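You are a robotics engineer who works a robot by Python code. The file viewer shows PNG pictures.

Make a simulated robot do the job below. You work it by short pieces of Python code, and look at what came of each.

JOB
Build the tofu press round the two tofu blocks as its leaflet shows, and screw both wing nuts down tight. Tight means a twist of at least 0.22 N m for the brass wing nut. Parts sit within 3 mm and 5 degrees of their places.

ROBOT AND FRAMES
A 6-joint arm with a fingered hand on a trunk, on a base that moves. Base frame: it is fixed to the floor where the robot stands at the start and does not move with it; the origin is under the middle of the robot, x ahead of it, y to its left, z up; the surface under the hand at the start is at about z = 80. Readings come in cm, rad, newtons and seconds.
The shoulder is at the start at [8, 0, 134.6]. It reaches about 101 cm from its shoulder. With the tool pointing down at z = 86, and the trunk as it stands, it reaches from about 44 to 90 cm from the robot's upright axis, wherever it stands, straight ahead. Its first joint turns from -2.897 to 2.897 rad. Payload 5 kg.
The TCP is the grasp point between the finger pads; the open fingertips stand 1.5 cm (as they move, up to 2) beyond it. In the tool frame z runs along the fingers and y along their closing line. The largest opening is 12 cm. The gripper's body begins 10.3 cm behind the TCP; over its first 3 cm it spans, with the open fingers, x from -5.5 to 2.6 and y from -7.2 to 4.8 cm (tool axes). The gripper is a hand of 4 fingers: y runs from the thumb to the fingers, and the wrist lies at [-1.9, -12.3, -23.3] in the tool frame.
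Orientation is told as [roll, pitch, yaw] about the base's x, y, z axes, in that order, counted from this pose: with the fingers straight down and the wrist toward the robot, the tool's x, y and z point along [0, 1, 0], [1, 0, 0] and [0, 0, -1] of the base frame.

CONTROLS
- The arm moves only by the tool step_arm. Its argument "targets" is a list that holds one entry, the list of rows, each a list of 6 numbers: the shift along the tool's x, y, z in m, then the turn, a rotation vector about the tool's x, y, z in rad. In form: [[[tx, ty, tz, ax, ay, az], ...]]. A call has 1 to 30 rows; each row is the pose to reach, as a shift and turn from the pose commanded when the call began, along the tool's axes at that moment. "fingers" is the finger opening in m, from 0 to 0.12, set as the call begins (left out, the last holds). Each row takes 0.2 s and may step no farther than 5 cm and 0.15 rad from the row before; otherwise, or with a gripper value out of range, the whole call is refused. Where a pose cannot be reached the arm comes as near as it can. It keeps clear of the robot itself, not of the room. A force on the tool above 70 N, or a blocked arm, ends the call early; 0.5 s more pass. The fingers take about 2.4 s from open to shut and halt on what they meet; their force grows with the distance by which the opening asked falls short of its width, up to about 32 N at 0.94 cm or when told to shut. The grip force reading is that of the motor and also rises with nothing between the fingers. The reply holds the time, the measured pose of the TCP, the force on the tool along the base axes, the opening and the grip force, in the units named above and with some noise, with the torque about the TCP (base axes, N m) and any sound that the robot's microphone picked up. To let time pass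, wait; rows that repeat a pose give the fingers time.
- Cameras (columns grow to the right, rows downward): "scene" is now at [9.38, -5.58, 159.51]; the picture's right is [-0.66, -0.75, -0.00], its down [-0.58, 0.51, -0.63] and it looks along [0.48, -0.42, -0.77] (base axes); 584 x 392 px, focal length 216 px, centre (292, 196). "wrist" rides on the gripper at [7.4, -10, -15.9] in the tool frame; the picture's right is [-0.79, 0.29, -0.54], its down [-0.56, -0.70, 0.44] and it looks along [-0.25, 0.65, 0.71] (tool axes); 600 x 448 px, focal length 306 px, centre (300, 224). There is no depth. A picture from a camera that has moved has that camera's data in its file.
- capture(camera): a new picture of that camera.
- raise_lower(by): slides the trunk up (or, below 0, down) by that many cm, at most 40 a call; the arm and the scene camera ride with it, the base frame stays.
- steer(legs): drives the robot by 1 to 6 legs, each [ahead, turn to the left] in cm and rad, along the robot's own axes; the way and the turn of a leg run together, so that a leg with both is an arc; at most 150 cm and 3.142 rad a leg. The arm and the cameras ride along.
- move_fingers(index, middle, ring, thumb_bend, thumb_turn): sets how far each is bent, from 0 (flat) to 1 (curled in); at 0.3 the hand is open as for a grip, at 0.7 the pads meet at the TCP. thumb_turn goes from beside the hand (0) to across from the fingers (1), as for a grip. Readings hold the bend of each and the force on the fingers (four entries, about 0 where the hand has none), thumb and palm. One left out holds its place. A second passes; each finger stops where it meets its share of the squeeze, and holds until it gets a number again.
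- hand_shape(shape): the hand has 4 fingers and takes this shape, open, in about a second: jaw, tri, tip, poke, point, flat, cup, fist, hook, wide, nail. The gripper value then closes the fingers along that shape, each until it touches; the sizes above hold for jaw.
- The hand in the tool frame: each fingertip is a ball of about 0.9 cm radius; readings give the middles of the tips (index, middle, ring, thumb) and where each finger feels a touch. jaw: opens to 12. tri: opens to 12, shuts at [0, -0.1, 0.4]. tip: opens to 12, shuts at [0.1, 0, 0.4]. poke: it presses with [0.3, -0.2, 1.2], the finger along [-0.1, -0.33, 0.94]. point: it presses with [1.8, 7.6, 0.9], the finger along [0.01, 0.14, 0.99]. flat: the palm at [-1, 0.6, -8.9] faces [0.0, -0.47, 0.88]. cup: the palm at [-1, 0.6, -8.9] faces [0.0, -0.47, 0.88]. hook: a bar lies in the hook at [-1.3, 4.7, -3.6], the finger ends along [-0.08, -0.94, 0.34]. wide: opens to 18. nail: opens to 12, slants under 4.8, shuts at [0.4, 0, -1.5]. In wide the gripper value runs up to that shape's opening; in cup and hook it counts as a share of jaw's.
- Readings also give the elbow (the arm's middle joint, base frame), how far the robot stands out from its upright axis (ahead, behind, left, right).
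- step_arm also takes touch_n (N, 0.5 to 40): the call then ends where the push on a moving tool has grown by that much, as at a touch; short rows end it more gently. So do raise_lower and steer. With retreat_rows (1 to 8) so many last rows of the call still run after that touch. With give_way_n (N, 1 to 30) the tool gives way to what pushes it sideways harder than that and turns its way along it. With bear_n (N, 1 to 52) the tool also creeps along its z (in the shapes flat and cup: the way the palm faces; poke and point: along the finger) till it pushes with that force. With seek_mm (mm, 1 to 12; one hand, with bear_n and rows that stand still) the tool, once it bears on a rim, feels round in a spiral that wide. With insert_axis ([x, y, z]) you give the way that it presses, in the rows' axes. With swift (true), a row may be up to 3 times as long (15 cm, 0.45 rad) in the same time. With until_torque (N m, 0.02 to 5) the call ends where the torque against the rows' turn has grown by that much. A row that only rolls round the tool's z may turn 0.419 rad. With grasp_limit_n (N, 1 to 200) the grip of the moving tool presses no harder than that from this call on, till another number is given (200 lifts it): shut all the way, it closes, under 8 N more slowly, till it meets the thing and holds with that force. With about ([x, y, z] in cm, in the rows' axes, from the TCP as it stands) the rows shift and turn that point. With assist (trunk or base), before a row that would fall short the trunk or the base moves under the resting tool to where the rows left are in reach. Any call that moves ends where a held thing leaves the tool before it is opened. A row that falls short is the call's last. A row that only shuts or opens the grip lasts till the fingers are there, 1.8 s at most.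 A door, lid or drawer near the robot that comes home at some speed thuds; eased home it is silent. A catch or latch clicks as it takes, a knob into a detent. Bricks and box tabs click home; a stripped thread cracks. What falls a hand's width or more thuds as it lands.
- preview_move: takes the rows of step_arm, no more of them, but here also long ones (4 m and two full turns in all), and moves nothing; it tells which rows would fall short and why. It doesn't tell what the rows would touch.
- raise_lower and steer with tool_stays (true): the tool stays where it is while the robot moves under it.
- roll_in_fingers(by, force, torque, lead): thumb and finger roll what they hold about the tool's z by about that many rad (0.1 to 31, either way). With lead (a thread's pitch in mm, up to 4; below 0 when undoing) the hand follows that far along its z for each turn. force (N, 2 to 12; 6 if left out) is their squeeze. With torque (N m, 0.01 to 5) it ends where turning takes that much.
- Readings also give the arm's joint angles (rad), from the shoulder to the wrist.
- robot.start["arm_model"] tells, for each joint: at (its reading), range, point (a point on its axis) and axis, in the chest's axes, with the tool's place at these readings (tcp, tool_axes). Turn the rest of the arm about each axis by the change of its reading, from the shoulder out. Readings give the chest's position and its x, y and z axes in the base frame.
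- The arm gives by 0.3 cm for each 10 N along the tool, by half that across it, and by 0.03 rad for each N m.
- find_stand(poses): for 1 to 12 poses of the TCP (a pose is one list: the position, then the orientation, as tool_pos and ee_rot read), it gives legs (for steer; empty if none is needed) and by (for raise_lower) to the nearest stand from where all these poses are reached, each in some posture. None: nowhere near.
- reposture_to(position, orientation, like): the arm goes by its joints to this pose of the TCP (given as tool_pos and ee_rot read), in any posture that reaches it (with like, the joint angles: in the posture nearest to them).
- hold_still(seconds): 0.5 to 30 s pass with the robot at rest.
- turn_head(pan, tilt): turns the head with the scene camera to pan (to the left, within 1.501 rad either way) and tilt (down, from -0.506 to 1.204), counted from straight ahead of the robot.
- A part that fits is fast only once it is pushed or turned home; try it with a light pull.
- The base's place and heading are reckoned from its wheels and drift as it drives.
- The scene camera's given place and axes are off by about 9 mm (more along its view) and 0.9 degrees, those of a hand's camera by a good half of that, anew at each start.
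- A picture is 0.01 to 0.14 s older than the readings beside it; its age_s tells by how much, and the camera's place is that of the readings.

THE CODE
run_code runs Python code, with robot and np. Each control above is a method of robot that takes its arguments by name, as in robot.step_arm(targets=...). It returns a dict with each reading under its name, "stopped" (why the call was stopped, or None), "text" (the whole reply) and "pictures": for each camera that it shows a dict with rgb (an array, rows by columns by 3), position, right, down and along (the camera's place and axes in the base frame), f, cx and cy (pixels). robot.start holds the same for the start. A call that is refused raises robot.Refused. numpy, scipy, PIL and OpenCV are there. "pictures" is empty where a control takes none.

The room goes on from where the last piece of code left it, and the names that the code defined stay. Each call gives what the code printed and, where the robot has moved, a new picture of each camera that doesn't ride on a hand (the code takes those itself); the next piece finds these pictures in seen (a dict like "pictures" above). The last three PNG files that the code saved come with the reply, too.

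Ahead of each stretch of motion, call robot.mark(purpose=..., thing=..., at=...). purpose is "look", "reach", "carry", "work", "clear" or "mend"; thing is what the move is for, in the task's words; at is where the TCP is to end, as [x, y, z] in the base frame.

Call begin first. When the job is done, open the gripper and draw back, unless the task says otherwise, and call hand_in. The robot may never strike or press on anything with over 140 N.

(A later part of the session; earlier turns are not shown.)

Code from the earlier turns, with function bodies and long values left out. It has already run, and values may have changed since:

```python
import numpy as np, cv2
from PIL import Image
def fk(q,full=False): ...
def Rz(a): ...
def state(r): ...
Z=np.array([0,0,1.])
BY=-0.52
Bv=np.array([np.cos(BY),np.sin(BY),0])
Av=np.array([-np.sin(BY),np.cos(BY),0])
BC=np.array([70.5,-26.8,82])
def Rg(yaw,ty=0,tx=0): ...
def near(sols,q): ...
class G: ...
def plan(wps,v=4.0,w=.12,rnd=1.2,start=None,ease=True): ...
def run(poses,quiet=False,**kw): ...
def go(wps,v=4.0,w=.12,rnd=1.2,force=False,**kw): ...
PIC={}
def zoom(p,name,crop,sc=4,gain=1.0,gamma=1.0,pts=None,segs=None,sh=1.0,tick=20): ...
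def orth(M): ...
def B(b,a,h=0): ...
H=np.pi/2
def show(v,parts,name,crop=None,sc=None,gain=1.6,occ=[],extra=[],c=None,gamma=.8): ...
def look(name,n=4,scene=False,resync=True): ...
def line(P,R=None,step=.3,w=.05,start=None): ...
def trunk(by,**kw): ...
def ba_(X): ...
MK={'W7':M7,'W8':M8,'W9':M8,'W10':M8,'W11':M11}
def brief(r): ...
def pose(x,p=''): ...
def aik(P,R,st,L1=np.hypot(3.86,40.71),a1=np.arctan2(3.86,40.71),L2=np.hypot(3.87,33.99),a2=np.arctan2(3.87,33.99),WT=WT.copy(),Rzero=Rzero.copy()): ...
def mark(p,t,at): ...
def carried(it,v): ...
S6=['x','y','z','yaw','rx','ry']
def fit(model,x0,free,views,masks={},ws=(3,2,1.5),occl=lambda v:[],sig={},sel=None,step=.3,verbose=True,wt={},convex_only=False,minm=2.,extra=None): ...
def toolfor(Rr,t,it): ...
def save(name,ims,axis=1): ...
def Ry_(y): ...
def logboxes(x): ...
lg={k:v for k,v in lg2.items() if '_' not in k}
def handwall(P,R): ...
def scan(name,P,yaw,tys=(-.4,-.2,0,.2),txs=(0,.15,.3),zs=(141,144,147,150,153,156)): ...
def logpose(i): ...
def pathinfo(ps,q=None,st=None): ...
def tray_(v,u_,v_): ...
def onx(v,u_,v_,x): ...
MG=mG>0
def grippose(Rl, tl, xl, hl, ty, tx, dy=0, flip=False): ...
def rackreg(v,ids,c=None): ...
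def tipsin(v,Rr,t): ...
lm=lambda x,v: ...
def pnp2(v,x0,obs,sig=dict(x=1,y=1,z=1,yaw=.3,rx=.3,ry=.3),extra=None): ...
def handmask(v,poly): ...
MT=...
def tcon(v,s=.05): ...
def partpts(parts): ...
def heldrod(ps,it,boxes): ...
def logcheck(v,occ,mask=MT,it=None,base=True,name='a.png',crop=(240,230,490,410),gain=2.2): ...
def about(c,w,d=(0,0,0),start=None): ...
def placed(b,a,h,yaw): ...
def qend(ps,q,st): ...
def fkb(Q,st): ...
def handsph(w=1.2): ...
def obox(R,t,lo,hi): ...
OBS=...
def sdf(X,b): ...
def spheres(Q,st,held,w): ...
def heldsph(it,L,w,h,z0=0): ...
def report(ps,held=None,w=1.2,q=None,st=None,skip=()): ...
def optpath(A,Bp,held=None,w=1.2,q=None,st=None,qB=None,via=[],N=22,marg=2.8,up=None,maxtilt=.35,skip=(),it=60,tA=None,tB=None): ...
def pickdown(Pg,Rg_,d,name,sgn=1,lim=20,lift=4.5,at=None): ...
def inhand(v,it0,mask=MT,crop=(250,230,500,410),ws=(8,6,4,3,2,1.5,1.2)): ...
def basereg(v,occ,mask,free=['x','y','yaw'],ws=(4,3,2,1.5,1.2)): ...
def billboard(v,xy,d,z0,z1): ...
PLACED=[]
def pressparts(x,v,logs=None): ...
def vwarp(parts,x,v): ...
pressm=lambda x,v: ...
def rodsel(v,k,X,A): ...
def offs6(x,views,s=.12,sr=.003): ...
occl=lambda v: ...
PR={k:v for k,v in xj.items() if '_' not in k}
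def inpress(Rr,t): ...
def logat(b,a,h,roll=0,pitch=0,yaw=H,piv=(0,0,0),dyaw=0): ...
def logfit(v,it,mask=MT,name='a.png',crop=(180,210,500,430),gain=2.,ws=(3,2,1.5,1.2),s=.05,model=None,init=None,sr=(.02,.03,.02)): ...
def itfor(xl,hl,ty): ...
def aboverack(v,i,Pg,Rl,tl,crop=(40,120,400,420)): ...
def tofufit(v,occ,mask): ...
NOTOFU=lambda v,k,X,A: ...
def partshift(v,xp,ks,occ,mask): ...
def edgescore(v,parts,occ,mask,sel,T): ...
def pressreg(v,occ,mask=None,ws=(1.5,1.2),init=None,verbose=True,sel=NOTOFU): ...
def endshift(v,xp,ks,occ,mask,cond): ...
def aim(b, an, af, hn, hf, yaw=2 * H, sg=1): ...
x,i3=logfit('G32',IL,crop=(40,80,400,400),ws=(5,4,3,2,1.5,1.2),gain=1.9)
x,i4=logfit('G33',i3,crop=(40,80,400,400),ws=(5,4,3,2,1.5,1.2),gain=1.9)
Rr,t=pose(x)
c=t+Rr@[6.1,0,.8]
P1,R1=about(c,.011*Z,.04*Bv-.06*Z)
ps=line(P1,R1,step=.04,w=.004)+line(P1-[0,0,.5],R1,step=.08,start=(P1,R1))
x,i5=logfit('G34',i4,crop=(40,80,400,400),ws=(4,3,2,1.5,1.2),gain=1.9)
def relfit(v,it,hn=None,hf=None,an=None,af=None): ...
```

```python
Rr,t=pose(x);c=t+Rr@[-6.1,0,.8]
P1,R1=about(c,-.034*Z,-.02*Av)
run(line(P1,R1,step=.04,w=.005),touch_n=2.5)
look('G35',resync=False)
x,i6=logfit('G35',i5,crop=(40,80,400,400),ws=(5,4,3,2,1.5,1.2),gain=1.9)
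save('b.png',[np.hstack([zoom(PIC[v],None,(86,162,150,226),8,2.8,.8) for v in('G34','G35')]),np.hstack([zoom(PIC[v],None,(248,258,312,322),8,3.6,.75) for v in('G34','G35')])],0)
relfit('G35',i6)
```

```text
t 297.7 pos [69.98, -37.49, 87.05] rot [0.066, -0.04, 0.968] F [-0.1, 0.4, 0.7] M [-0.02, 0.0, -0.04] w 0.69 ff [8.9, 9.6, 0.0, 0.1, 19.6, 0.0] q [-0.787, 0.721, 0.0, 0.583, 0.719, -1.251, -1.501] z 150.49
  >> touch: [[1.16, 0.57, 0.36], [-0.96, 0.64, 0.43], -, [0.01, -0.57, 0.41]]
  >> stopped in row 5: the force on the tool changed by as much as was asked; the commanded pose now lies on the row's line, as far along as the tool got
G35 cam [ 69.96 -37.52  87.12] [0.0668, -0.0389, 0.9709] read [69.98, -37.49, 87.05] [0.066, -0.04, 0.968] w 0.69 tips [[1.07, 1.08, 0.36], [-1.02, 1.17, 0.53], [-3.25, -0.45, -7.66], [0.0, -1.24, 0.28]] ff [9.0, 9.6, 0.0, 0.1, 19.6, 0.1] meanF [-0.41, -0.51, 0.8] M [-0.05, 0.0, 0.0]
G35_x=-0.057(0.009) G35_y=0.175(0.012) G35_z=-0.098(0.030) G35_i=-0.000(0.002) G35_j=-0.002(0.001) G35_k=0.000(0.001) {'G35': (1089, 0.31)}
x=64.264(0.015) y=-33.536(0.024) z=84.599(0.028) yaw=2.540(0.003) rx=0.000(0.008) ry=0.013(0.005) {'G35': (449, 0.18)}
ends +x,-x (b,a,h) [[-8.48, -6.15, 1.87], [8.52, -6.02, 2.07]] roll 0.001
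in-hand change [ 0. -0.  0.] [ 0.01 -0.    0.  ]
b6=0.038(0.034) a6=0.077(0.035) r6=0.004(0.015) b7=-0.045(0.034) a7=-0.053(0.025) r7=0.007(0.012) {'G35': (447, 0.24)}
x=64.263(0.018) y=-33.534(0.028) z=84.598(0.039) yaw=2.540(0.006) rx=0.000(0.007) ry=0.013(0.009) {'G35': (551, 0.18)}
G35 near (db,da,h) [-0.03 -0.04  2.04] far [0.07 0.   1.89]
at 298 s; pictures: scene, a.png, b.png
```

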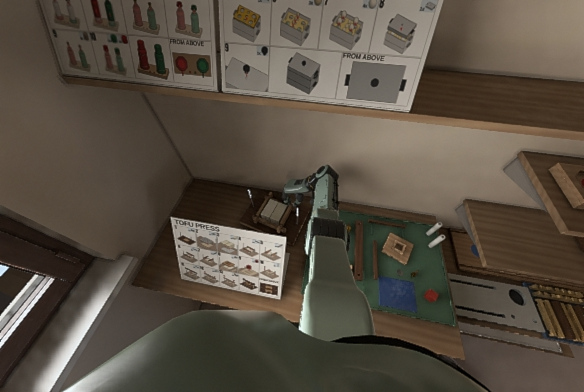

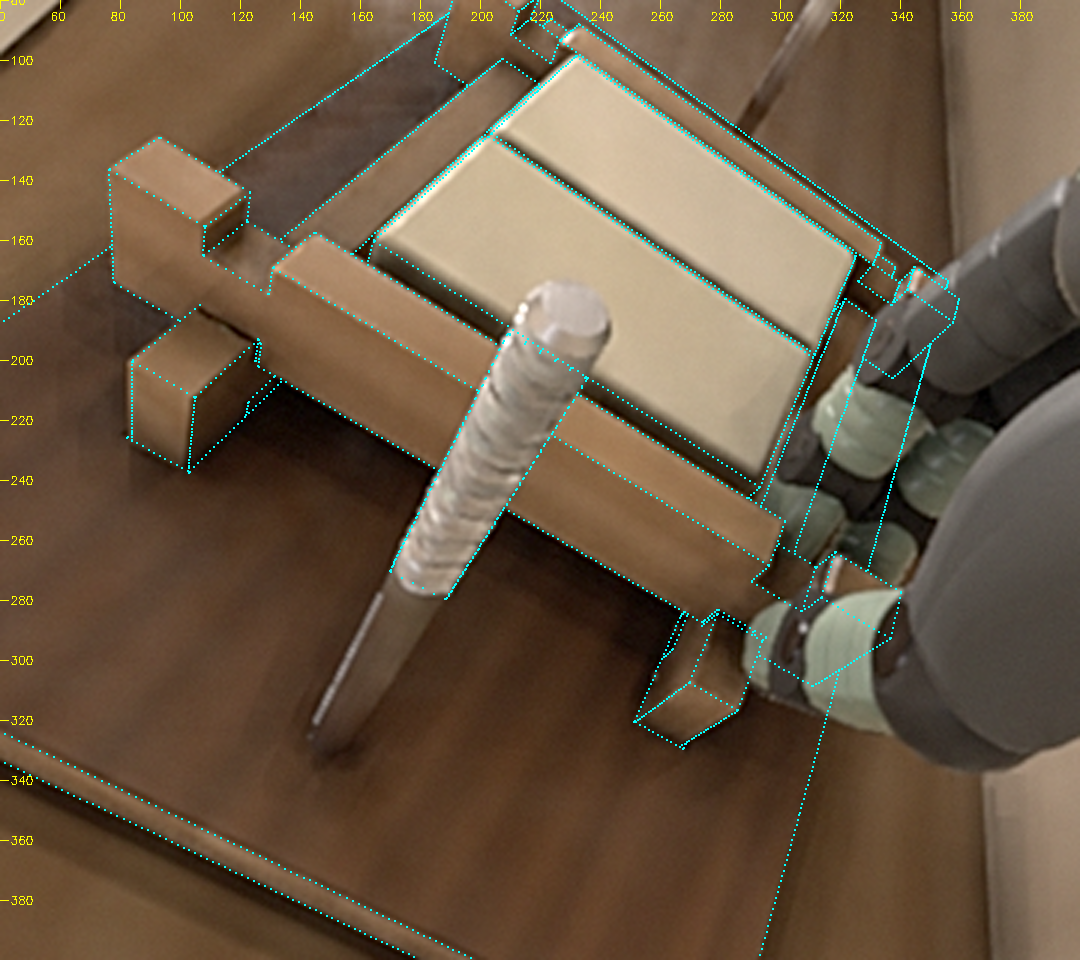

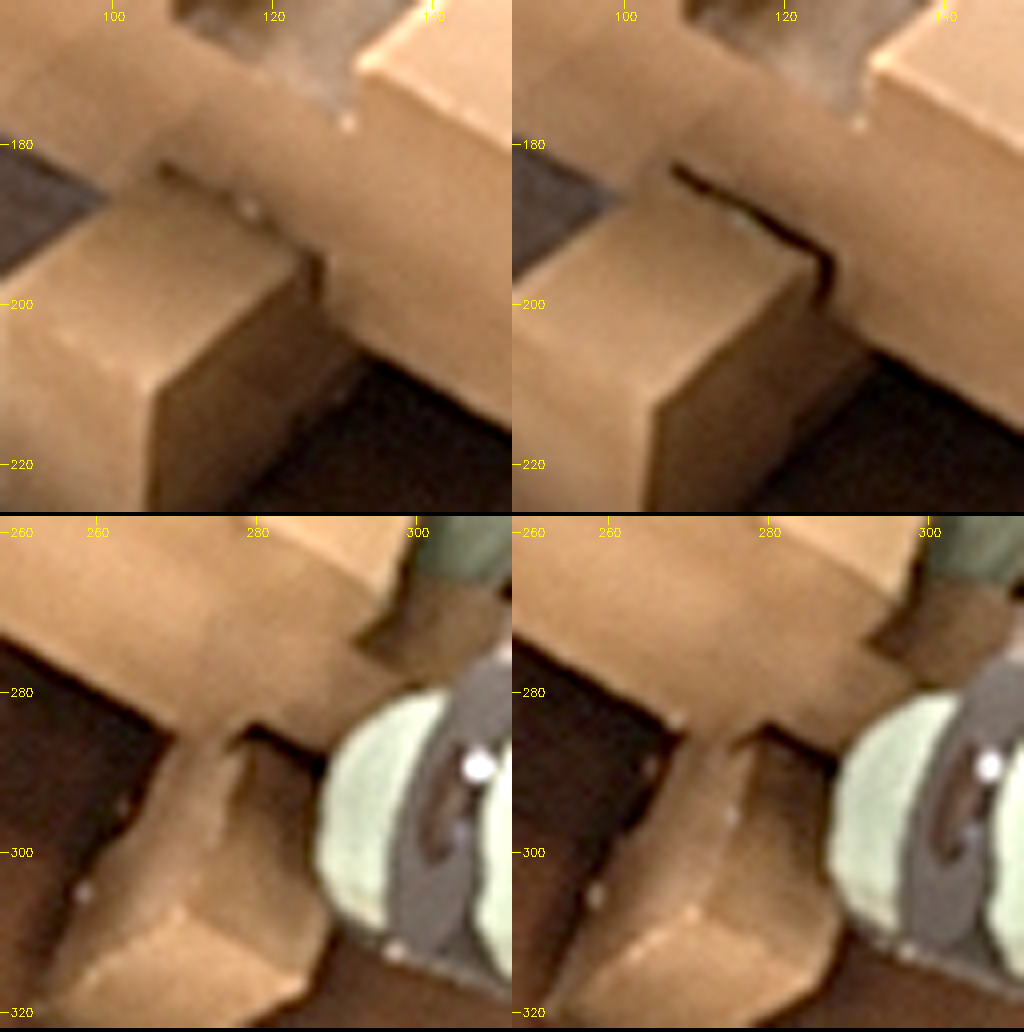

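```python
r=run([(G.P,G.R)]*3,fingers=.016)
look('G36',resync=False);print(G.last.get('touch'))
tgt=lambda:[(*logat(0,-6.08,1.2,0,0,2*H),logboxes(lg))]
xp=pressreg('G36',tgt(),MG)
show('G36',pressm(xp,'G36')+tgt(),'a.png',crop=(40,80,400,400),gain=1.9)
```

```text
t 299.8 pos [69.98, -37.47, 87.06] rot [0.067, -0.043, 0.969] F [-0.2, 1.0, 1.0] M [-0.03, 0.01, 0.01] w 1.58 ff [0.0, 0.0, 0.0, 0.0, 1.0, 0.0] q [-0.787, 0.721, 0.0, 0.581, 0.721, -1.251, -1.503] z 150.49
  >> mean force: [0.13, 0.29, 0.99]
  >> touch: [-, -, -, [0.46, -2.2, 1.45]]
G36 cam [ 69.97 -37.51  87.13] [0.0676, -0.0391, 0.9709] read [69.98, -37.47, 87.06] [0.067, -0.043, 0.969] w 1.58 tips [[1.09, 1.57, 0.49], [-1.07, 1.7, 0.6], [-3.25, -0.45, -7.66], [0.01, -1.77, 0.31]] ff [0.0, 0.1, 0.0, 0.0, 1.0, 0.0] meanF [-0.09, 0.5, 0.77] M [0.01, 0.03, -0.01]
[None, None, None, [0.5, -2.23, 1.51]]
G36_x=-0.056(0.008) G36_y=0.168(0.011) G36_z=-0.100(0.029) G36_i=-0.000(0.001) G36_j=-0.002(0.001) G36_k=0.000(0.001) {'G36': (1085, 0.3)}
at 300 s; pictures: scene, a.png
```

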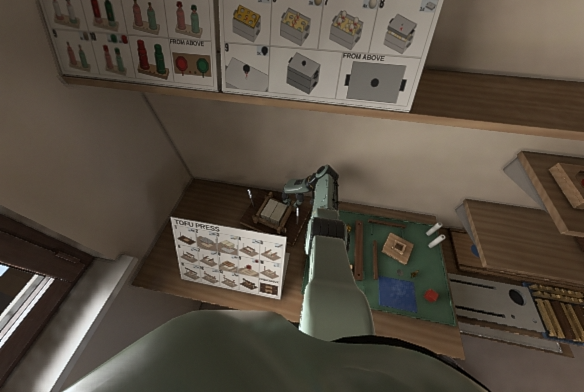

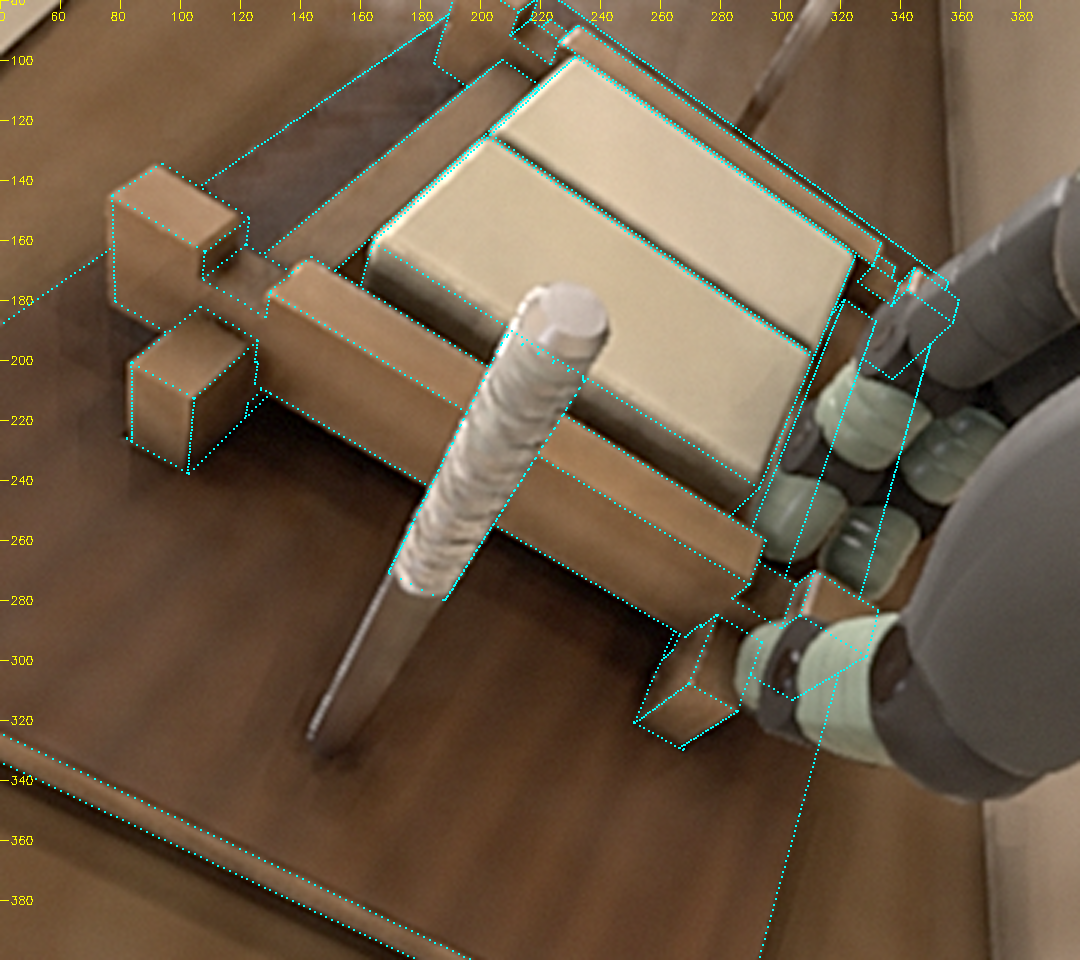

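```python
PLACED.append(('G36',0,-6.08,1.2,2*H,logboxes(lg)))
OBS['logR']=obox(Rz(BY),BC,[-8.6,-6.7,0],[8.6,-5.4,4.4])
q,st=state(G.last);G.reg=pose(PR)
def armclear(P,R,z,w=1.2,keys=('leaf','wall','rodR','rodL')):
    s=np.r_[st[:3],z];sol=[q_ for q_ in aik(P,R,s) if q_[5]<0 and abs(q_[4])<1.75 and q_[3]>.38 and abs(q_[5])<1.96]
    if not sol: return None
    _,_,X,rad,_=spheres(np.array(sol[:1]),s,None,w);return [round(float((sdf(X,OBS[k])-rad).min()),1) for k in keys],sol[0]
def scan2(name,P,yaw,tys,txs=(0,),zs=(147,150.5,153,156),w=1.2):
    for tx in txs:
      for ty in tys:
        R=Rg(yaw,ty,tx);o=[(z,armclear(P,R,z,w)) for z in zs];print(name,'ty',ty,'tx',tx,[(z,c[0]) for z,c in o if c])
for a_ in(0,3): scan2('back tf a%d'%a_,B(6.09,a_,6.4),BY,(0,-.12))
for a_ in(0,3,7): scan2('front tf a%d'%a_,B(-6.09,a_,6.4),BY,(0,-.15),(0,.08))
for a_ in(0,-3,-7): scan2('front tb a%d'%a_,B(-6.09,a_,6.4),BY+2*H,(0,-.15),(0,.05))
```

```text
back tf a0 ty 0 tx 0 [(147, [-1.6, 4.5, 7.1, 7.6]), (150.5, [-0.1, 4.5, 7.1, 7.6]), (153, [1.1, 4.5, 7.1, 7.6]), (156, [2.7, 4.5, 7.1, 7.6])]
back tf a0 ty -0.12 tx 0 [(147, [-1.3, 4.3, 8.5, 6.2]), (150.5, [0.6, 4.3, 8.5, 6.2]), (153, [1.8, 4.3, 8.5, 6.2]), (156, [3.5, 4.3, 8.5, 6.2])]
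back tf a3 ty 0 tx 0 [(147, [-1.3, 3.8, 9.8, 6.0]), (150.5, [0.6, 3.8, 9.8, 6.0]), (153, [1.9, 3.8, 9.8, 6.0]), (156, [3.5, 3.8, 9.8, 6.0])]
back tf a3 ty -0.12 tx 0 [(147, [-0.7, 3.6, 11.2, 5.2]), (150.5, [1.3, 3.6, 11.2, 5.2]), (153, [2.8, 3.6, 11.2, 5.2]), (156, [4.7, 3.6, 11.2, 5.2])]
front tf a0 ty 0 tx 0 [(147, [-0.4, 16.3, 6.4, 8.8]), (150.5, [0.0, 16.3, 6.4, 8.8]), (153, [0.0, 16.3, 6.4, 8.8]), (156, [0.0, 16.3, 6.4, 8.8])]
front tf a0 ty -0.15 tx 0 [(147, [-0.5, 16.1, 7.4, 7.7]), (150.5, [0.0, 16.1, 7.4, 7.7]), (153, [0.4, 16.1, 7.4, 7.7]), (156, [0.4, 16.1, 7.4, 7.7])]
front tf a0 ty 0 tx 0.08 [(147, [-0.1, 15.8, 6.2, 8.7]), (150.5, [0.6, 15.8, 6.2, 8.7]), (153, [1.0, 15.8, 6.2, 8.7]), (156, [1.5, 15.8, 6.2, 8.7])]
front tf a0 ty -0.15 tx 0.08 [(147, [-0.2, 15.5, 7.2, 7.6]), (150.5, [0.5, 15.5, 7.2, 7.6]), (153, [1.1, 15.5, 7.2, 7.6]), (156, [1.7, 15.5, 7.2, 7.6])]
front tf a3 ty 0 tx 0 [(147, [-0.5, 15.6, 9.2, 5.9]), (150.5, [-0.0, 15.6, 9.2, 5.9]), (153, [0.3, 15.6, 9.2, 5.9]), (156, [0.3, 15.6, 9.2, 5.9])]
front tf a3 ty -0.15 tx 0 [(147, [-0.5, 15.4, 10.3, 4.9]), (150.5, [0.1, 15.4, 10.3, 4.9]), (153, [0.5, 15.4, 10.3, 4.9]), (156, [0.8, 15.4, 10.3, 4.9])]
front tf a3 ty 0 tx 0.08 [(147, [-0.2, 15.1, 9.1, 5.7]), (150.5, [0.5, 15.1, 9.1, 5.7]), (153, [1.1, 15.1, 9.1, 5.8]), (156, [1.6, 15.1, 9.1, 5.8])]
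front tf a3 ty -0.15 tx 0.08 [(147, [-0.2, 14.8, 10.1, 4.7]), (150.5, [0.7, 14.8, 10.1, 4.7]), (153, [1.2, 14.8, 10.1, 4.7]), (156, [2.0, 14.8, 10.1, 4.7])]
front tf a7 ty 0 tx 0 [(147, [-0.6, 14.7, 13.1, 2.4]), (150.5, [0.1, 14.7, 13.1, 2.4]), (153, [0.5, 14.7, 13.1, 2.4]), (156, [0.8, 14.7, 13.1, 2.4])]
front tf a7 ty -0.15 tx 0 [(147, [-0.5, 14.4, 14.2, 1.7]), (150.5, [0.3, 14.4, 14.2, 1.7]), (153, [0.8, 14.4, 14.2, 1.7]), (156, [1.3, 14.4, 14.2, 1.7])]
front tf a7 ty 0 tx 0.08 [(147, [-0.2, 14.1, 13.0, 2.1]), (150.5, [0.7, 14.1, 13.0, 2.1]), (153, [1.2, 14.1, 13.0, 2.1]), (156, [2.0, 14.1, 13.0, 2.1])]
front tf a7 ty -0.15 tx 0.08 [(147, [-0.1, 13.9, 14.1, 1.3]), (150.5, [1.0, 13.9, 14.1, 1.3]), (153, [1.7, 13.9, 14.1, 1.3]), (156, [2.5, 13.9, 14.1, 1.3])]
front tb a0 ty 0 tx 0 []
front tb a0 ty -0.15 tx 0 [(147, [4.8, 3.7, 5.7, 8.9])]
front tb a0 ty 0 tx 0.05 [(147, [6.0, 4.0, 7.7, 7.5])]
front tb a0 ty -0.15 tx 0.05 [(147, [3.4, 4.9, 5.8, 9.2]), (150.5, [6.7, 4.9, 5.8, 9.2])]
front tb a-3 ty 0 tx 0 []
front tb a-3 ty -0.15 tx 0 [(150.5, [6.3, 4.4, 4.9, 11.6])]
front tb a-3 ty 0 tx 0.05 [(150.5, [7.3, 4.7, 6.1, 10.1])]
front tb a-3 ty -0.15 tx 0.05 [(150.5, [4.8, 5.6, 5.0, 11.8]), (153, [7.4, 5.6, 5.0, 11.8])]
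front tb a-7 ty 0 tx 0 [(150.5, [6.0, 4.5, 2.3, 13.6])]
front tb a-7 ty -0.15 tx 0 [(153, [7.1, 5.3, 1.3, 15.3])]
front tb a-7 ty 0 tx 0.05 [(150.5, [4.6, 5.7, 2.5, 13.7]), (153, [7.2, 5.7, 2.5, 13.7])]
front tb a-7 ty -0.15 tx 0.05 [(153, [5.9, 6.5, 1.5, 15.5]), (156, [8.6, 6.5, 1.5, 15.5])]
at 300 s; pictures: none, as the robot has not moved
```

```python
mark('clear','fourth notched log',G.P+[0,0,5.4])
trunk(5.4)
q,st=state(G.last)
Rl,tl=logpose(1)
Pg,RgL=grippose(Rl,tl,0.5,2.4,0,.13,.07)
P0_,R0_=grippose(*logpose(0),0.5,2.4,0,.13,0);report([(P0_,R0_),(P0_+[0,0,4.5],R0_)],None,q=near(aik(P0_,R0_,st),np.array([-.5,-.1,0,1.6,0,-1,-.2])));print(fk(G.qend,True)[2][3])
w1=optpath((G.P,G.R),(Pg+[0,0,5],RgL),None,w=1.8,via=[(B(3,-18,17),Rg(BY+.9,0,0))],N=22)
ps=plan(w1[1:]+[(Pg+[0,0,2.2],RgL)],4.4,.14,.7);assert report(ps,w=1.8)
mark('reach','fifth notched log',Pg)
run(ps,fingers=.015)
d=aboverack('G37',1,Pg,Rl,tl,crop=(100,150,480,440))
```

```text
trunk [3.88, -23.0, 155.9] [70.02, -37.65, 92.38] None
column 0
column 1
rows 2 mdq 0.15 q4min 1.75 |q6|max 1.10 {'desk': '0.8(row0,hand6)', 'rack': '-2.0(row0,hand6)'} qend [-0.49 -0.3   0.    1.9   0.14 -1.1  -0.29]
[  0.61  -3.92 -40.02]
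opt cost 12.1 pen 0.00
rows 12 mdq 0.18 q4min 0.67 |q6|max 1.28 {'desk': '2.9(row11,hand6)', 'stack': '3.3(row0,hand6)', 'rack': '0.6(row11,hand7)', 'rodR': '2.8(row3,hand8)', 'logR': '3.3(row1,hand7)'} qend [-0.52 -0.22  0.    1.76  0.13 -1.05 -0.27]
t 304.4 pos [40.46, -48.41, 86.16] rot [0.006, 0.13, -0.371] F [-0.5, 0.0, 0.1] M [-0.02, 0.0, -0.01] w 1.65 ff [0.0, 0.0, 0.1, 0.0, 0.0, 0.0] q [-0.504, -0.213, 0.0, 1.763, 0.147, -1.056, -0.288] z 155.9
G37 cam [ 40.49 -48.44  86.03] [0.006, 0.1353, -0.3665] read [40.47, -48.45, 86.13] [0.005, 0.133, -0.369] w 1.65 tips [[1.1, 1.57, 0.39], [-1.12, 1.7, 0.39], [-3.26, -0.81, -6.63], [0.01, -1.77, 0.31]] ff [0.0, 0.0, 0.0, 0.0, 0.0, 0.1] meanF [-0.06, 0.2, 0.12] M [0.0, -0.02, 0.03]
tx=0.043(0.017) ty=0.030(0.022) tz=-0.108(0.057) {'G37': (364, 0.28)}
rack offset uvz [ 0.03  0.04 -0.11]
[[ 1.38 -1.81  4.68]
 [-0.84 -1.96  4.65]
 [ 0.26  1.48  5.2 ]] [-0.24 -0.18  2.39]
at 305 s; pictures: scene, b.png
```

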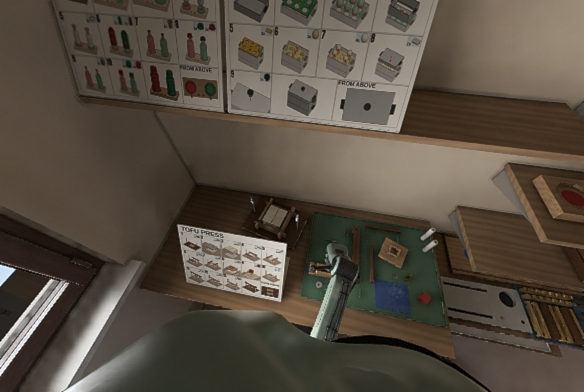

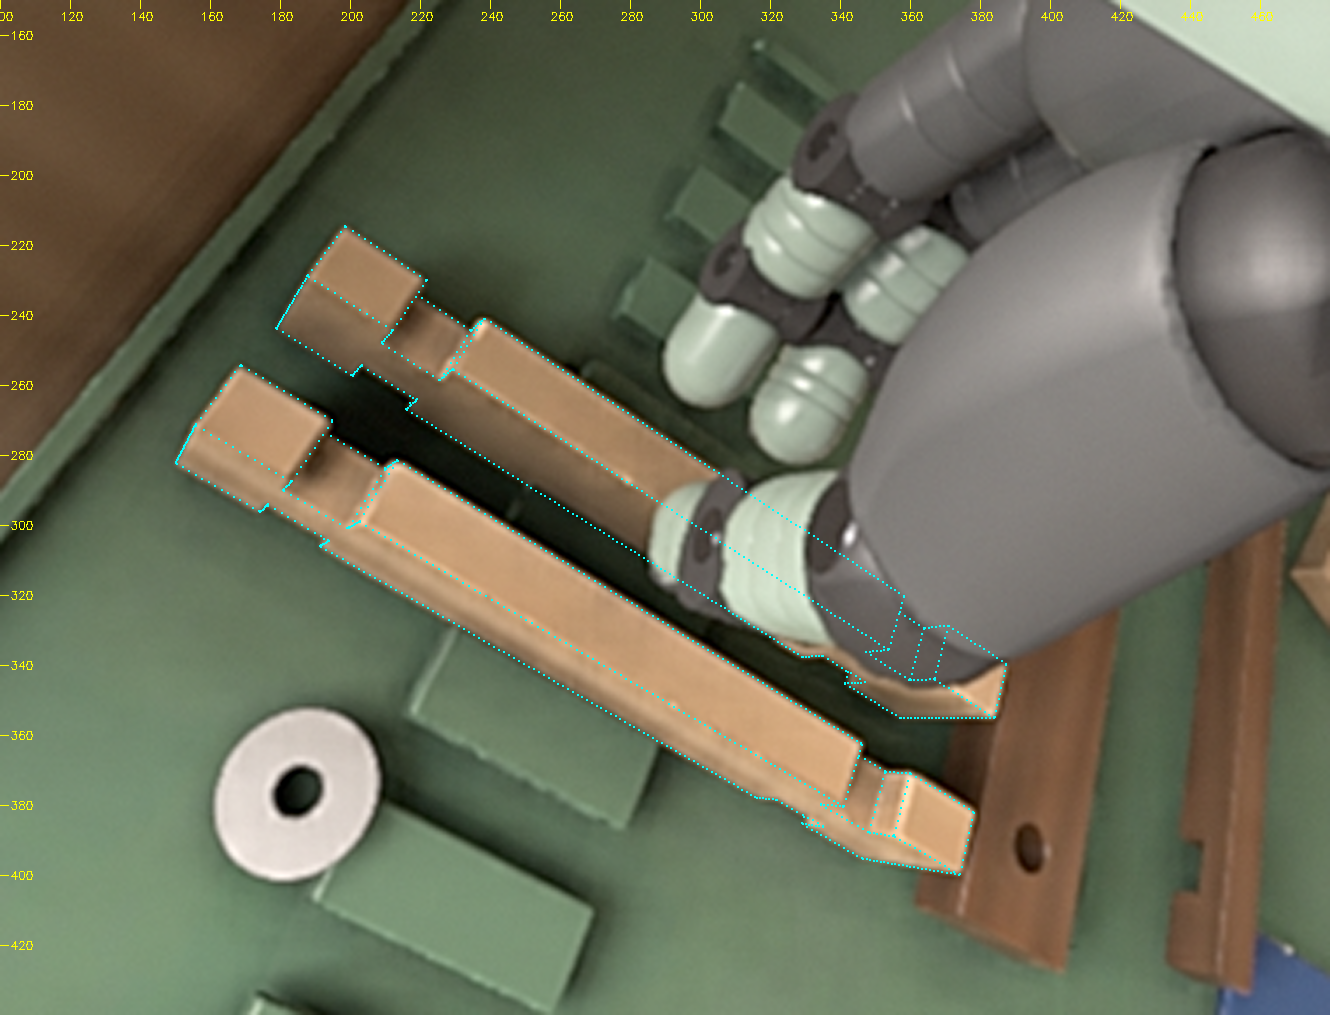

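```python
import inspect
print(state() if callable(state) else None)
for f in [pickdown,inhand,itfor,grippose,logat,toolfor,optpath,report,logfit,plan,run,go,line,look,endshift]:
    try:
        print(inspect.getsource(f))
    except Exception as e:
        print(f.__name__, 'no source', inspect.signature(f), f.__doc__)
```

```text
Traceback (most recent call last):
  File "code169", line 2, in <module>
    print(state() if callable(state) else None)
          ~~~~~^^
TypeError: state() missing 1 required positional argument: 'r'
at 305 s; pictures: none, as the robot has not moved
```

```python
print(brief(G.last) if False else '')
print(G.P, G.last.keys())
```

```text
[ 40.49 -48.44  86.03] dict_keys(['stopped', 'text', 't', 'tool_pos', 'ee_rot', 'contact_force', 'mean force', 'moment', 'gripper_width', 'finger_force', 'shape', 'bend', 'finger forces', 'fingertips', 'joint angles', 'elbow', 'trunk travel left (down, up)', 'robot x, y, heading', 'stands out', 'chest position', 'chest axes', 'head pan, tilt', 'stops so far', 'pictures'])
at 305 s; pictures: none, as the robot has not moved
```

```python
print(Pg,d,G.P)
Image.fromarray(PIC['G37']['rgb']).save('a.png')
```

```text
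[ 40.36 -48.18  83.74] [ 0.04  0.03 -0.11] [ 40.49 -48.44  86.03]
at 305 s; pictures: a.png
```

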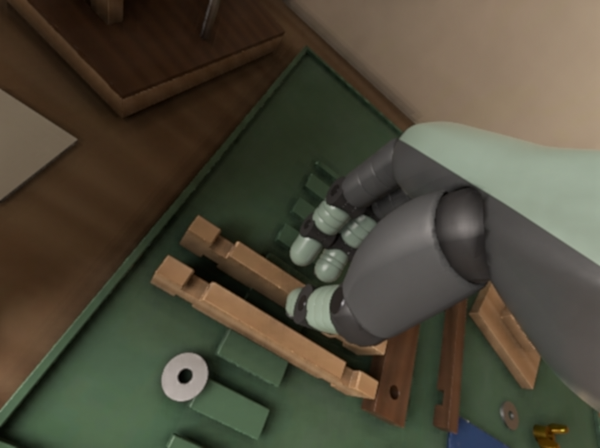

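```python
Rl,tl=logpose(1);Pg,RgL=grippose(Rl,tl,0.5,2.5,0,.13,.07)
mark('reach','fifth notched log',Pg+d)
ok=pickdown(Pg,RgL,d,'fifth notched log',at=B(6.09,0,6.4));print(ok)
look('G38');IL=inhand('G38',itfor(0.5,2.5,0),crop=(130,180,430,400))
```

```text
t 307.4 pos [40.53, -48.15, 83.79] rot [-0.002, 0.131, -0.378] F [-0.4, 0.3, -0.4] M [0.0, 0.0, -0.03] w 1.65 ff [0.1, 0.0, 0.0, 0.0, 0.2, 0.0] q [-0.525, -0.206, 0.0, 1.691, 0.127, -0.983, -0.265] z 155.94
t 308.5 pos [40.54, -48.15, 83.78] rot [-0.002, 0.129, -0.378] F [-0.2, 0.7, 0.1] M [-0.01, -0.05, 0.0] w 0.92 ff [8.4, 7.7, 0.0, 0.0, 16.3, 0.0] q [-0.525, -0.206, 0.0, 1.691, 0.127, -0.983, -0.265] z 155.94
  >> mean force: [-0.1, 0.17, 0.0]
  >> touch: [[1.06, 0.62, 0.42], [-1.05, 0.64, 0.39], -, [-0.01, -0.58, 0.37]]
[[1.15, 1.22, 0.42], [-1.14, 1.23, 0.42], [-3.28, -0.86, -7.0], [-0.01, -1.34, 0.36]]
True
G38 cam [ 40.5 -48.   88.2] [-0.0028, 0.129, -0.3795] read [40.36, -48.01, 88.21] [-0.004, 0.128, -0.378] w 0.82 tips [[1.19, 1.14, 0.46], [-1.18, 1.38, 0.39], [-3.26, -0.5, -7.8], [-0.01, -1.34, 0.36]] ff [9.2, 8.9, 0.0, 0.1, 18.0, 0.0] meanF [0.44, 0.07, -0.21] M [0.01, 0.0, -0.01]
x=39.890(0.025) y=-48.437(0.031) z=85.269(0.059) yaw=1.190(0.005) rx=0.152(0.011) ry=0.007(0.008) {'G38': (317, 0.22)}
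touch in log [[1.84, -0.58, 2.61], [-0.6, -0.61, 2.63], [0.59, 0.63, 2.69]]
[ 0.02 -0.    0.  ] [-0.62 -0.03  2.96]
at 310 s; pictures: scene, a.png
```

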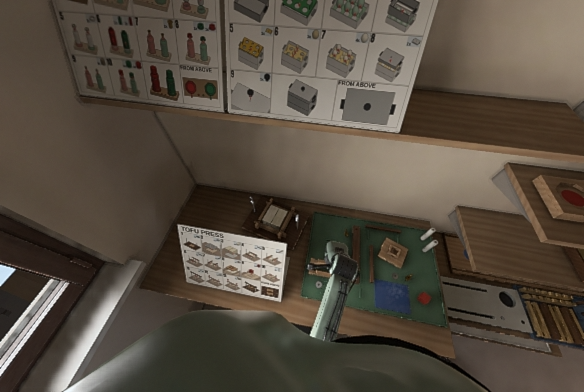

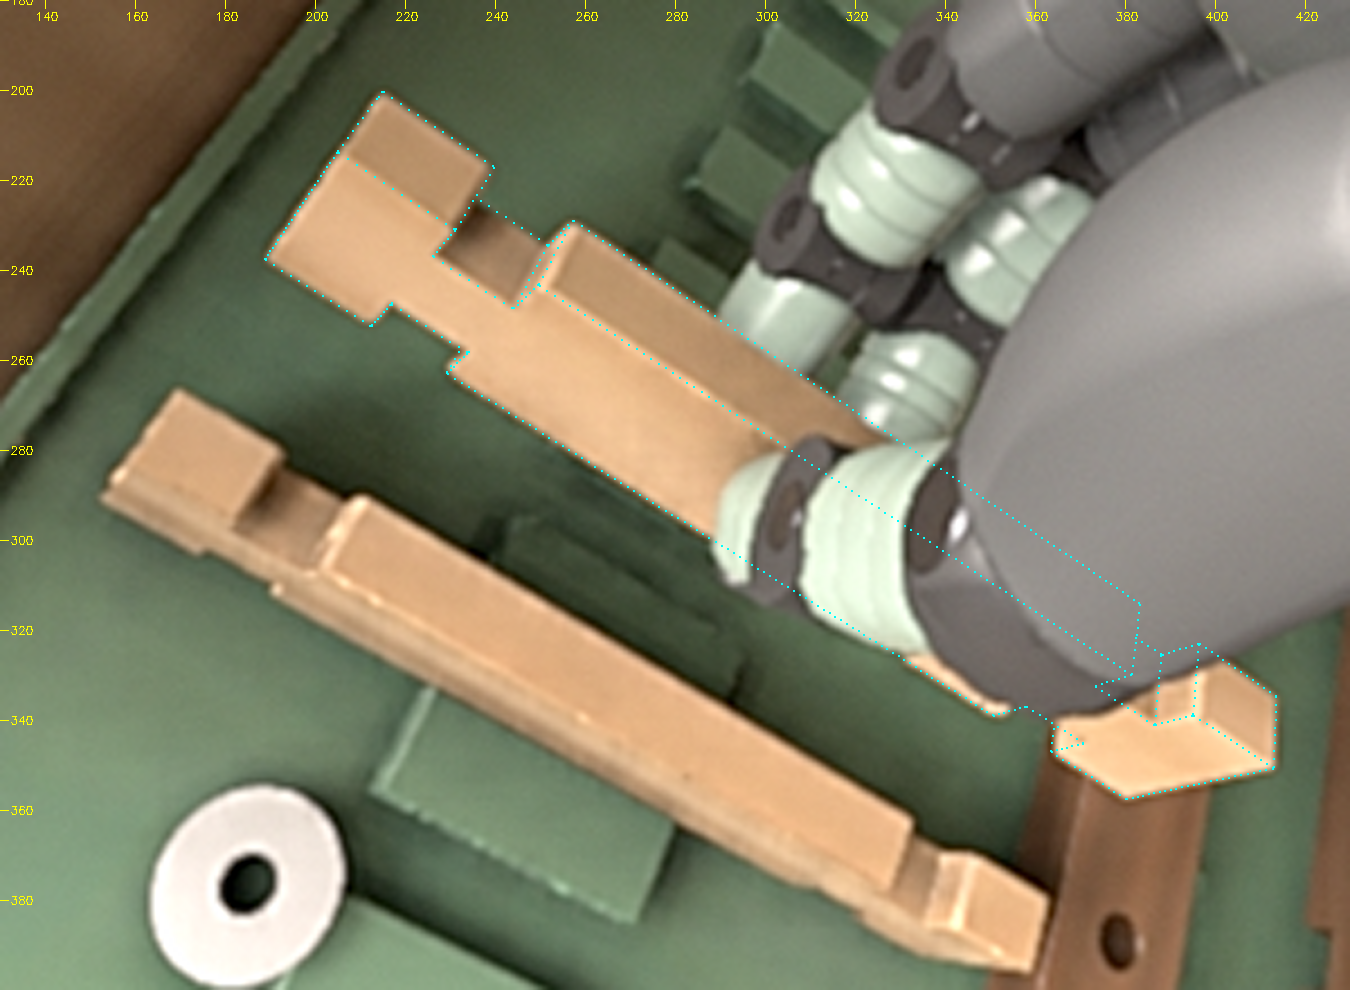

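```python
GP=np.array([0.6,0,2.6]);G.reg=pose(PR)
OBS['rack']=obox(OBS['rack'][0],OBS['rack'][1],[51,-39.4,80],[52.5,-22.1,84.2])
held=heldsph(IL,17,1.22,3.18)
Pt,Rt=toolfor(*logat(6.09,0,5.2),IL)
up=IL[0][:,2]
wp=optpath((G.P,G.R),(Pt+[0,0,1.5],Rt),held,up=up)
ps=plan(wp[1:]+[(Pt,Rt)],3.5,.12,1.0)
print(report(ps,held))
print(report([toolfor(*logat(6.09,0,3.3),IL)],None,q=G.qend))
print(np.round([ba_(p[0]) for p in ps],1))
```

```text
opt cost 12.9 pen 0.04
rows 15 mdq 0.10 q4min 1.05 |q6|max 1.12 {'desk': '3.8(row0,held)', 'stack': '0.8(row14,held)', 'logB': '2.1(row14,held)', 'rack': '2.8(row0,held)', 'rodR': '2.7(row8,hand2)', 'leaf': '3.3(row14,arm)', 'logL': '0.5(row14,held)', 'logR': '0.5(row14,held)'} qend [-1.2   0.44  0.    1.05 -0.48 -0.99  0.85]
True
rows 1 mdq 0.08 q4min 0.97 |q6|max 0.93 {'stack': '-0.1(row0,hand0)', 'logB': '2.1(row0,hand0)', 'leaf': '2.4(row0,arm)', 'logL': '3.1(row0,hand6)'} qend [-1.2   0.45  0.    0.97 -0.51 -0.93  0.89]
True
[[-10.6 -31.1   5.6]
 [ -8.5 -30.1   6.2]
 [ -5.5 -28.5   7.1]
 [ -2.8 -26.8   7.9]
 [ -0.1 -24.9   8.8]
 [  2.4 -22.8   9.6]
 [  4.4 -20.2  10.3]
 [  6.  -17.4  10.9]
 [  7.  -14.2  11.3]
 [  7.5 -10.9  11.5]
 [  7.5  -7.5  11.4]
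 [  7.1  -4.3  10.9]
 [  6.5  -1.2  10. ]
 [  6.1   0.3   8.8]
 [  6.1   0.6   8.1]]
at 310 s; pictures: none, as the robot has not moved
```

```python
mark('carry','fifth notched log',toolfor(*logat(6.09,0,3.3),IL)[0])
r=run(ps,touch_n=None) if False else run(ps)
look('G39');x,IL2=logfit('G39',IL,crop=(130,150,470,440))
```

```text
t 313.8 pos [73.11, -31.79, 91.03] rot [0.005, -0.025, -0.609] F [-0.6, -0.1, -1.2] M [0.0, 0.01, 0.03] w 0.87 ff [9.4, 8.3, 0.0, 0.1, 17.7, 0.0] q [-1.199, 0.431, 0.0, 1.059, -0.483, -0.995, 0.85] z 155.94
  >> touch: [[0.9, 0.63, 0.54], [-1.1, 0.65, 0.37], -, [-0.04, -0.6, 0.3]]
G39 cam [ 73.14 -31.8   90.96] [0.007, -0.0212, -0.6054] read [73.09, -31.8, 91.03] [0.005, -0.026, -0.607] w 0.87 tips [[0.97, 1.28, 0.41], [-1.19, 1.15, 0.36], [-3.26, -0.5, -7.8], [-0.01, -1.34, 0.36]] ff [9.3, 8.4, 0.0, 0.1, 17.7, 0.1] meanF [-0.31, 0.25, -0.14] M [-0.01, 0.01, 0.02]
G39_x=0.123(0.027) G39_y=-0.019(0.008) G39_z=-0.135(0.031) G39_i=0.000(0.002) G39_j=0.002(0.002) G39_k=0.002(0.002) {'G39': (579, 0.25)}
x=72.785(0.019) y=-32.352(0.026) z=87.994(0.035) yaw=0.957(0.004) rx=0.005(0.009) ry=-0.007(0.005) {'G39': (402, 0.19)}
ends +x,-x (b,a,h) [[6.13, 8.32, 5.46], [6.02, -8.68, 5.33]] roll 0.004
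in-hand change [ 0.   -0.01 -0.01] [-0.06  0.    0.  ]
at 314 s; pictures: scene, a.png
```

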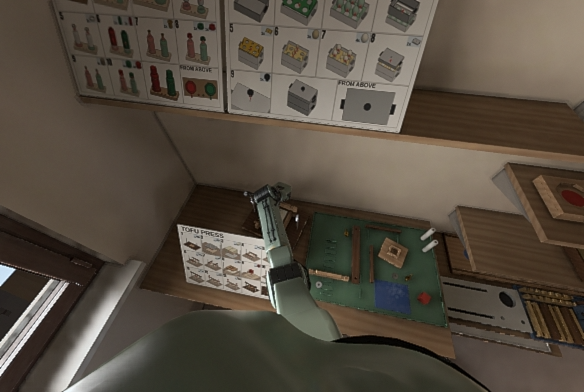

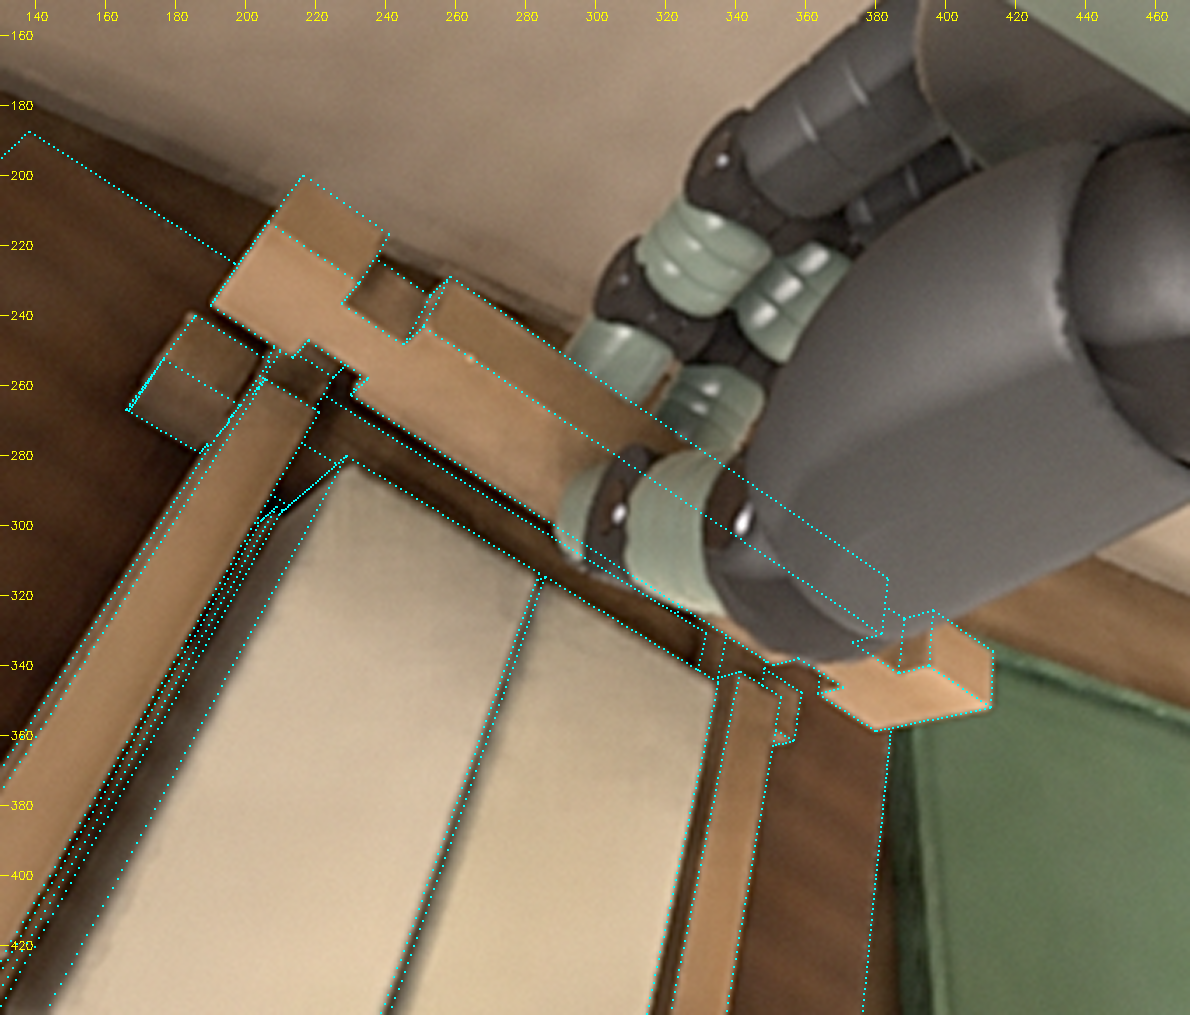

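```python
P1,R1=toolfor(*logat(6.085,0,4.5),IL2)
r=run(line(P1,R1,step=.25),touch_n=2.5)
look('G40');x,IL3=logfit('G40',IL2,crop=(130,150,470,440))
```

```text
t 315.5 pos [73.21, -31.71, 89.98] rot [-0.003, -0.026, -0.6] F [-0.4, -0.3, -1.3] M [0.01, -0.01, -0.01] w 0.87 ff [9.0, 8.7, 0.1, 0.0, 17.7, 0.0] q [-1.203, 0.443, 0.0, 1.014, -0.499, -0.965, 0.862] z 155.89
  >> touch: [[0.95, 0.55, 0.4], [-1.24, 0.6, 0.43], -, [-0.12, -0.66, 0.24]]
G40 cam [ 73.29 -31.68  90.16] [-0.0046, -0.0264, -0.5996] read [73.19, -31.7, 89.98] [-0.003, -0.026, -0.6] w 0.87 tips [[0.97, 1.28, 0.41], [-1.19, 1.15, 0.36], [-3.26, -0.5, -7.8], [-0.08, -1.3, 0.33]] ff [8.9, 8.8, 0.0, 0.0, 17.8, 0.1] meanF [-0.06, 0.23, -0.82] M [0.0, 0.03, 0.0]
G40_x=0.128(0.032) G40_y=-0.034(0.009) G40_z=-0.031(0.032) G40_i=0.000(0.002) G40_j=0.001(0.002) G40_k=0.001(0.002) {'G40': (518, 0.25)}
x=72.934(0.020) y=-32.299(0.027) z=87.182(0.035) yaw=0.974(0.003) rx=-0.004(0.009) ry=0.003(0.005) {'G40': (397, 0.18)}
ends +x,-x (b,a,h) [[6.06, 8.46, 4.46], [6.26, -8.54, 4.49]] roll -0.005
in-hand change [-0.   -0.    0.01] [-0.03  0.    0.01]
at 316 s; pictures: scene, a.png
```

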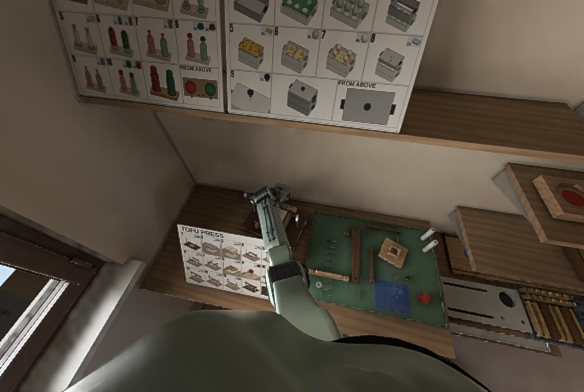

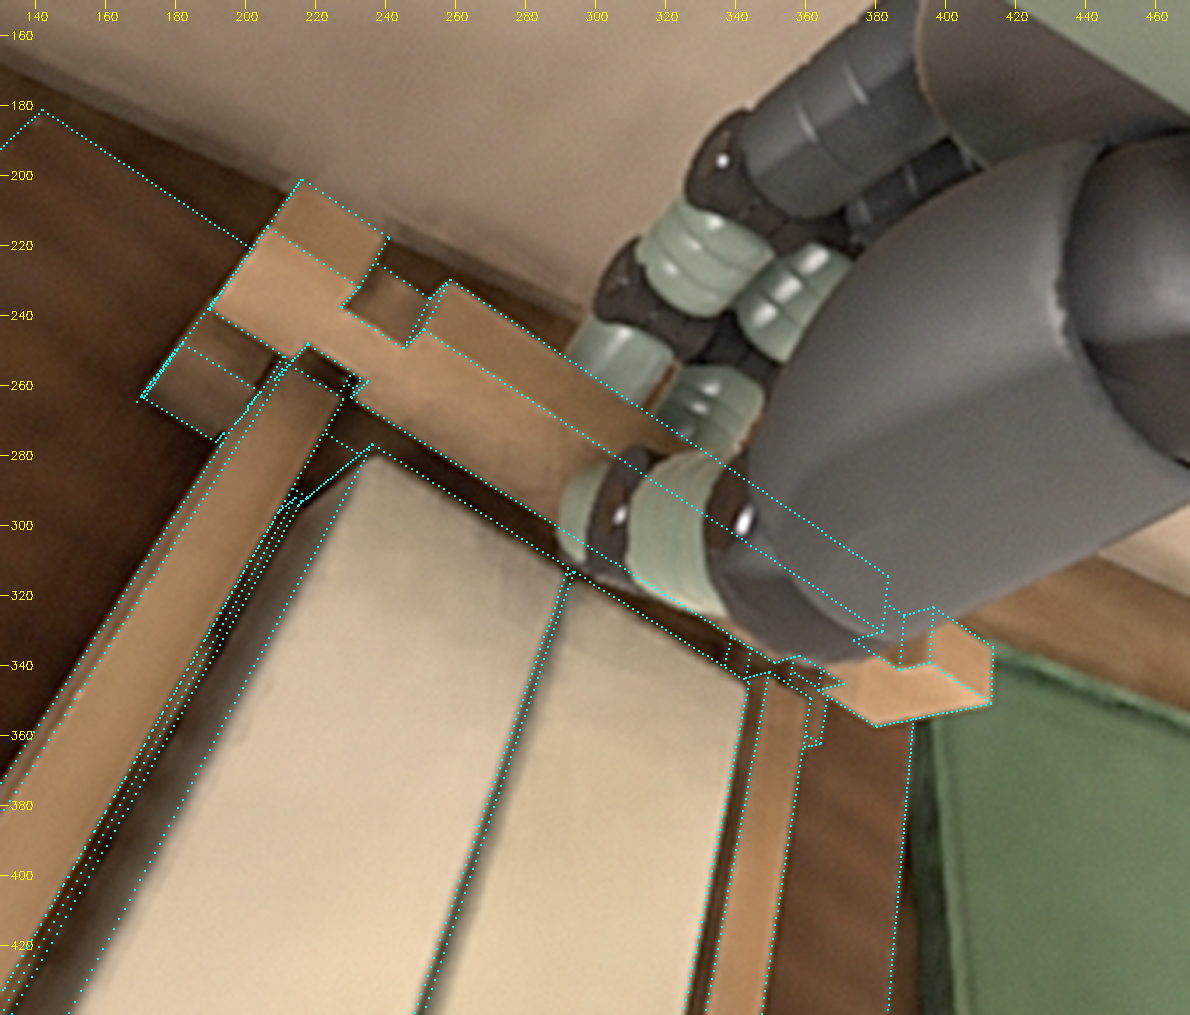

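```python
ILm=(orth(IL2[0]+IL3[0]),(IL2[1]+IL3[1])/2)
P1,R1=toolfor(*logat(6.085,0,4.42,dyaw=.002),IL3);P2,R2=toolfor(*logat(6.085,0,3.3,dyaw=.002),IL3)
ps=[(P1,R1)]+line(P2,R2,step=.14,start=(P1,R1))
r=run(ps,touch_n=2.5)
look('G41');x,IL4=logfit('G41',IL3,crop=(130,150,470,440))
```

```text
t 318.3 pos [73.09, -31.55, 89.3] rot [-0.004, -0.026, -0.607] F [-0.1, -0.3, 0.7] M [0.01, -0.01, 0.0] w 0.87 ff [9.0, 8.8, 0.1, 0.0, 18.5, 0.0] q [-1.206, 0.45, 0.0, 0.976, -0.515, -0.944, 0.892] z 155.89
  >> touch: [[1.02, 0.59, 0.42], [-1.11, 0.59, 0.42], -, [-0.05, -0.62, 0.41]]
  >> stopped in row 9: the force on the tool changed by as much as was asked; the commanded pose now lies on the row's line, as far along as the tool got
G41 cam [ 73.24 -31.58  89.19] [-0.0026, -0.0233, -0.6075] read [73.09, -31.55, 89.29] [-0.004, -0.029, -0.609] w 0.87 tips [[0.97, 1.28, 0.41], [-1.19, 1.15, 0.36], [-3.26, -0.5, -7.8], [-0.08, -1.3, 0.33]] ff [8.9, 8.7, 0.0, 0.0, 18.7, 0.0] meanF [-0.05, 0.23, 0.41] M [0.0, -0.01, 0.01]
G41_x=0.150(0.034) G41_y=-0.032(0.010) G41_z=-0.174(0.031) G41_i=-0.000(0.002) G41_j=0.002(0.002) G41_k=0.001(0.002) {'G41': (523, 0.31)}
x=72.889(0.022) y=-32.196(0.027) z=86.204(0.035) yaw=0.966(0.003) rx=-0.007(0.010) ry=-0.000(0.005) {'G41': (384, 0.23)}
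ends +x,-x (b,a,h) [[6.02, 8.51, 3.65], [6.07, -8.49, 3.63]] roll -0.009
in-hand change [-0.01 -0.   -0.  ] [-0.01  0.    0.01]
at 319 s; pictures: scene, a.png
```

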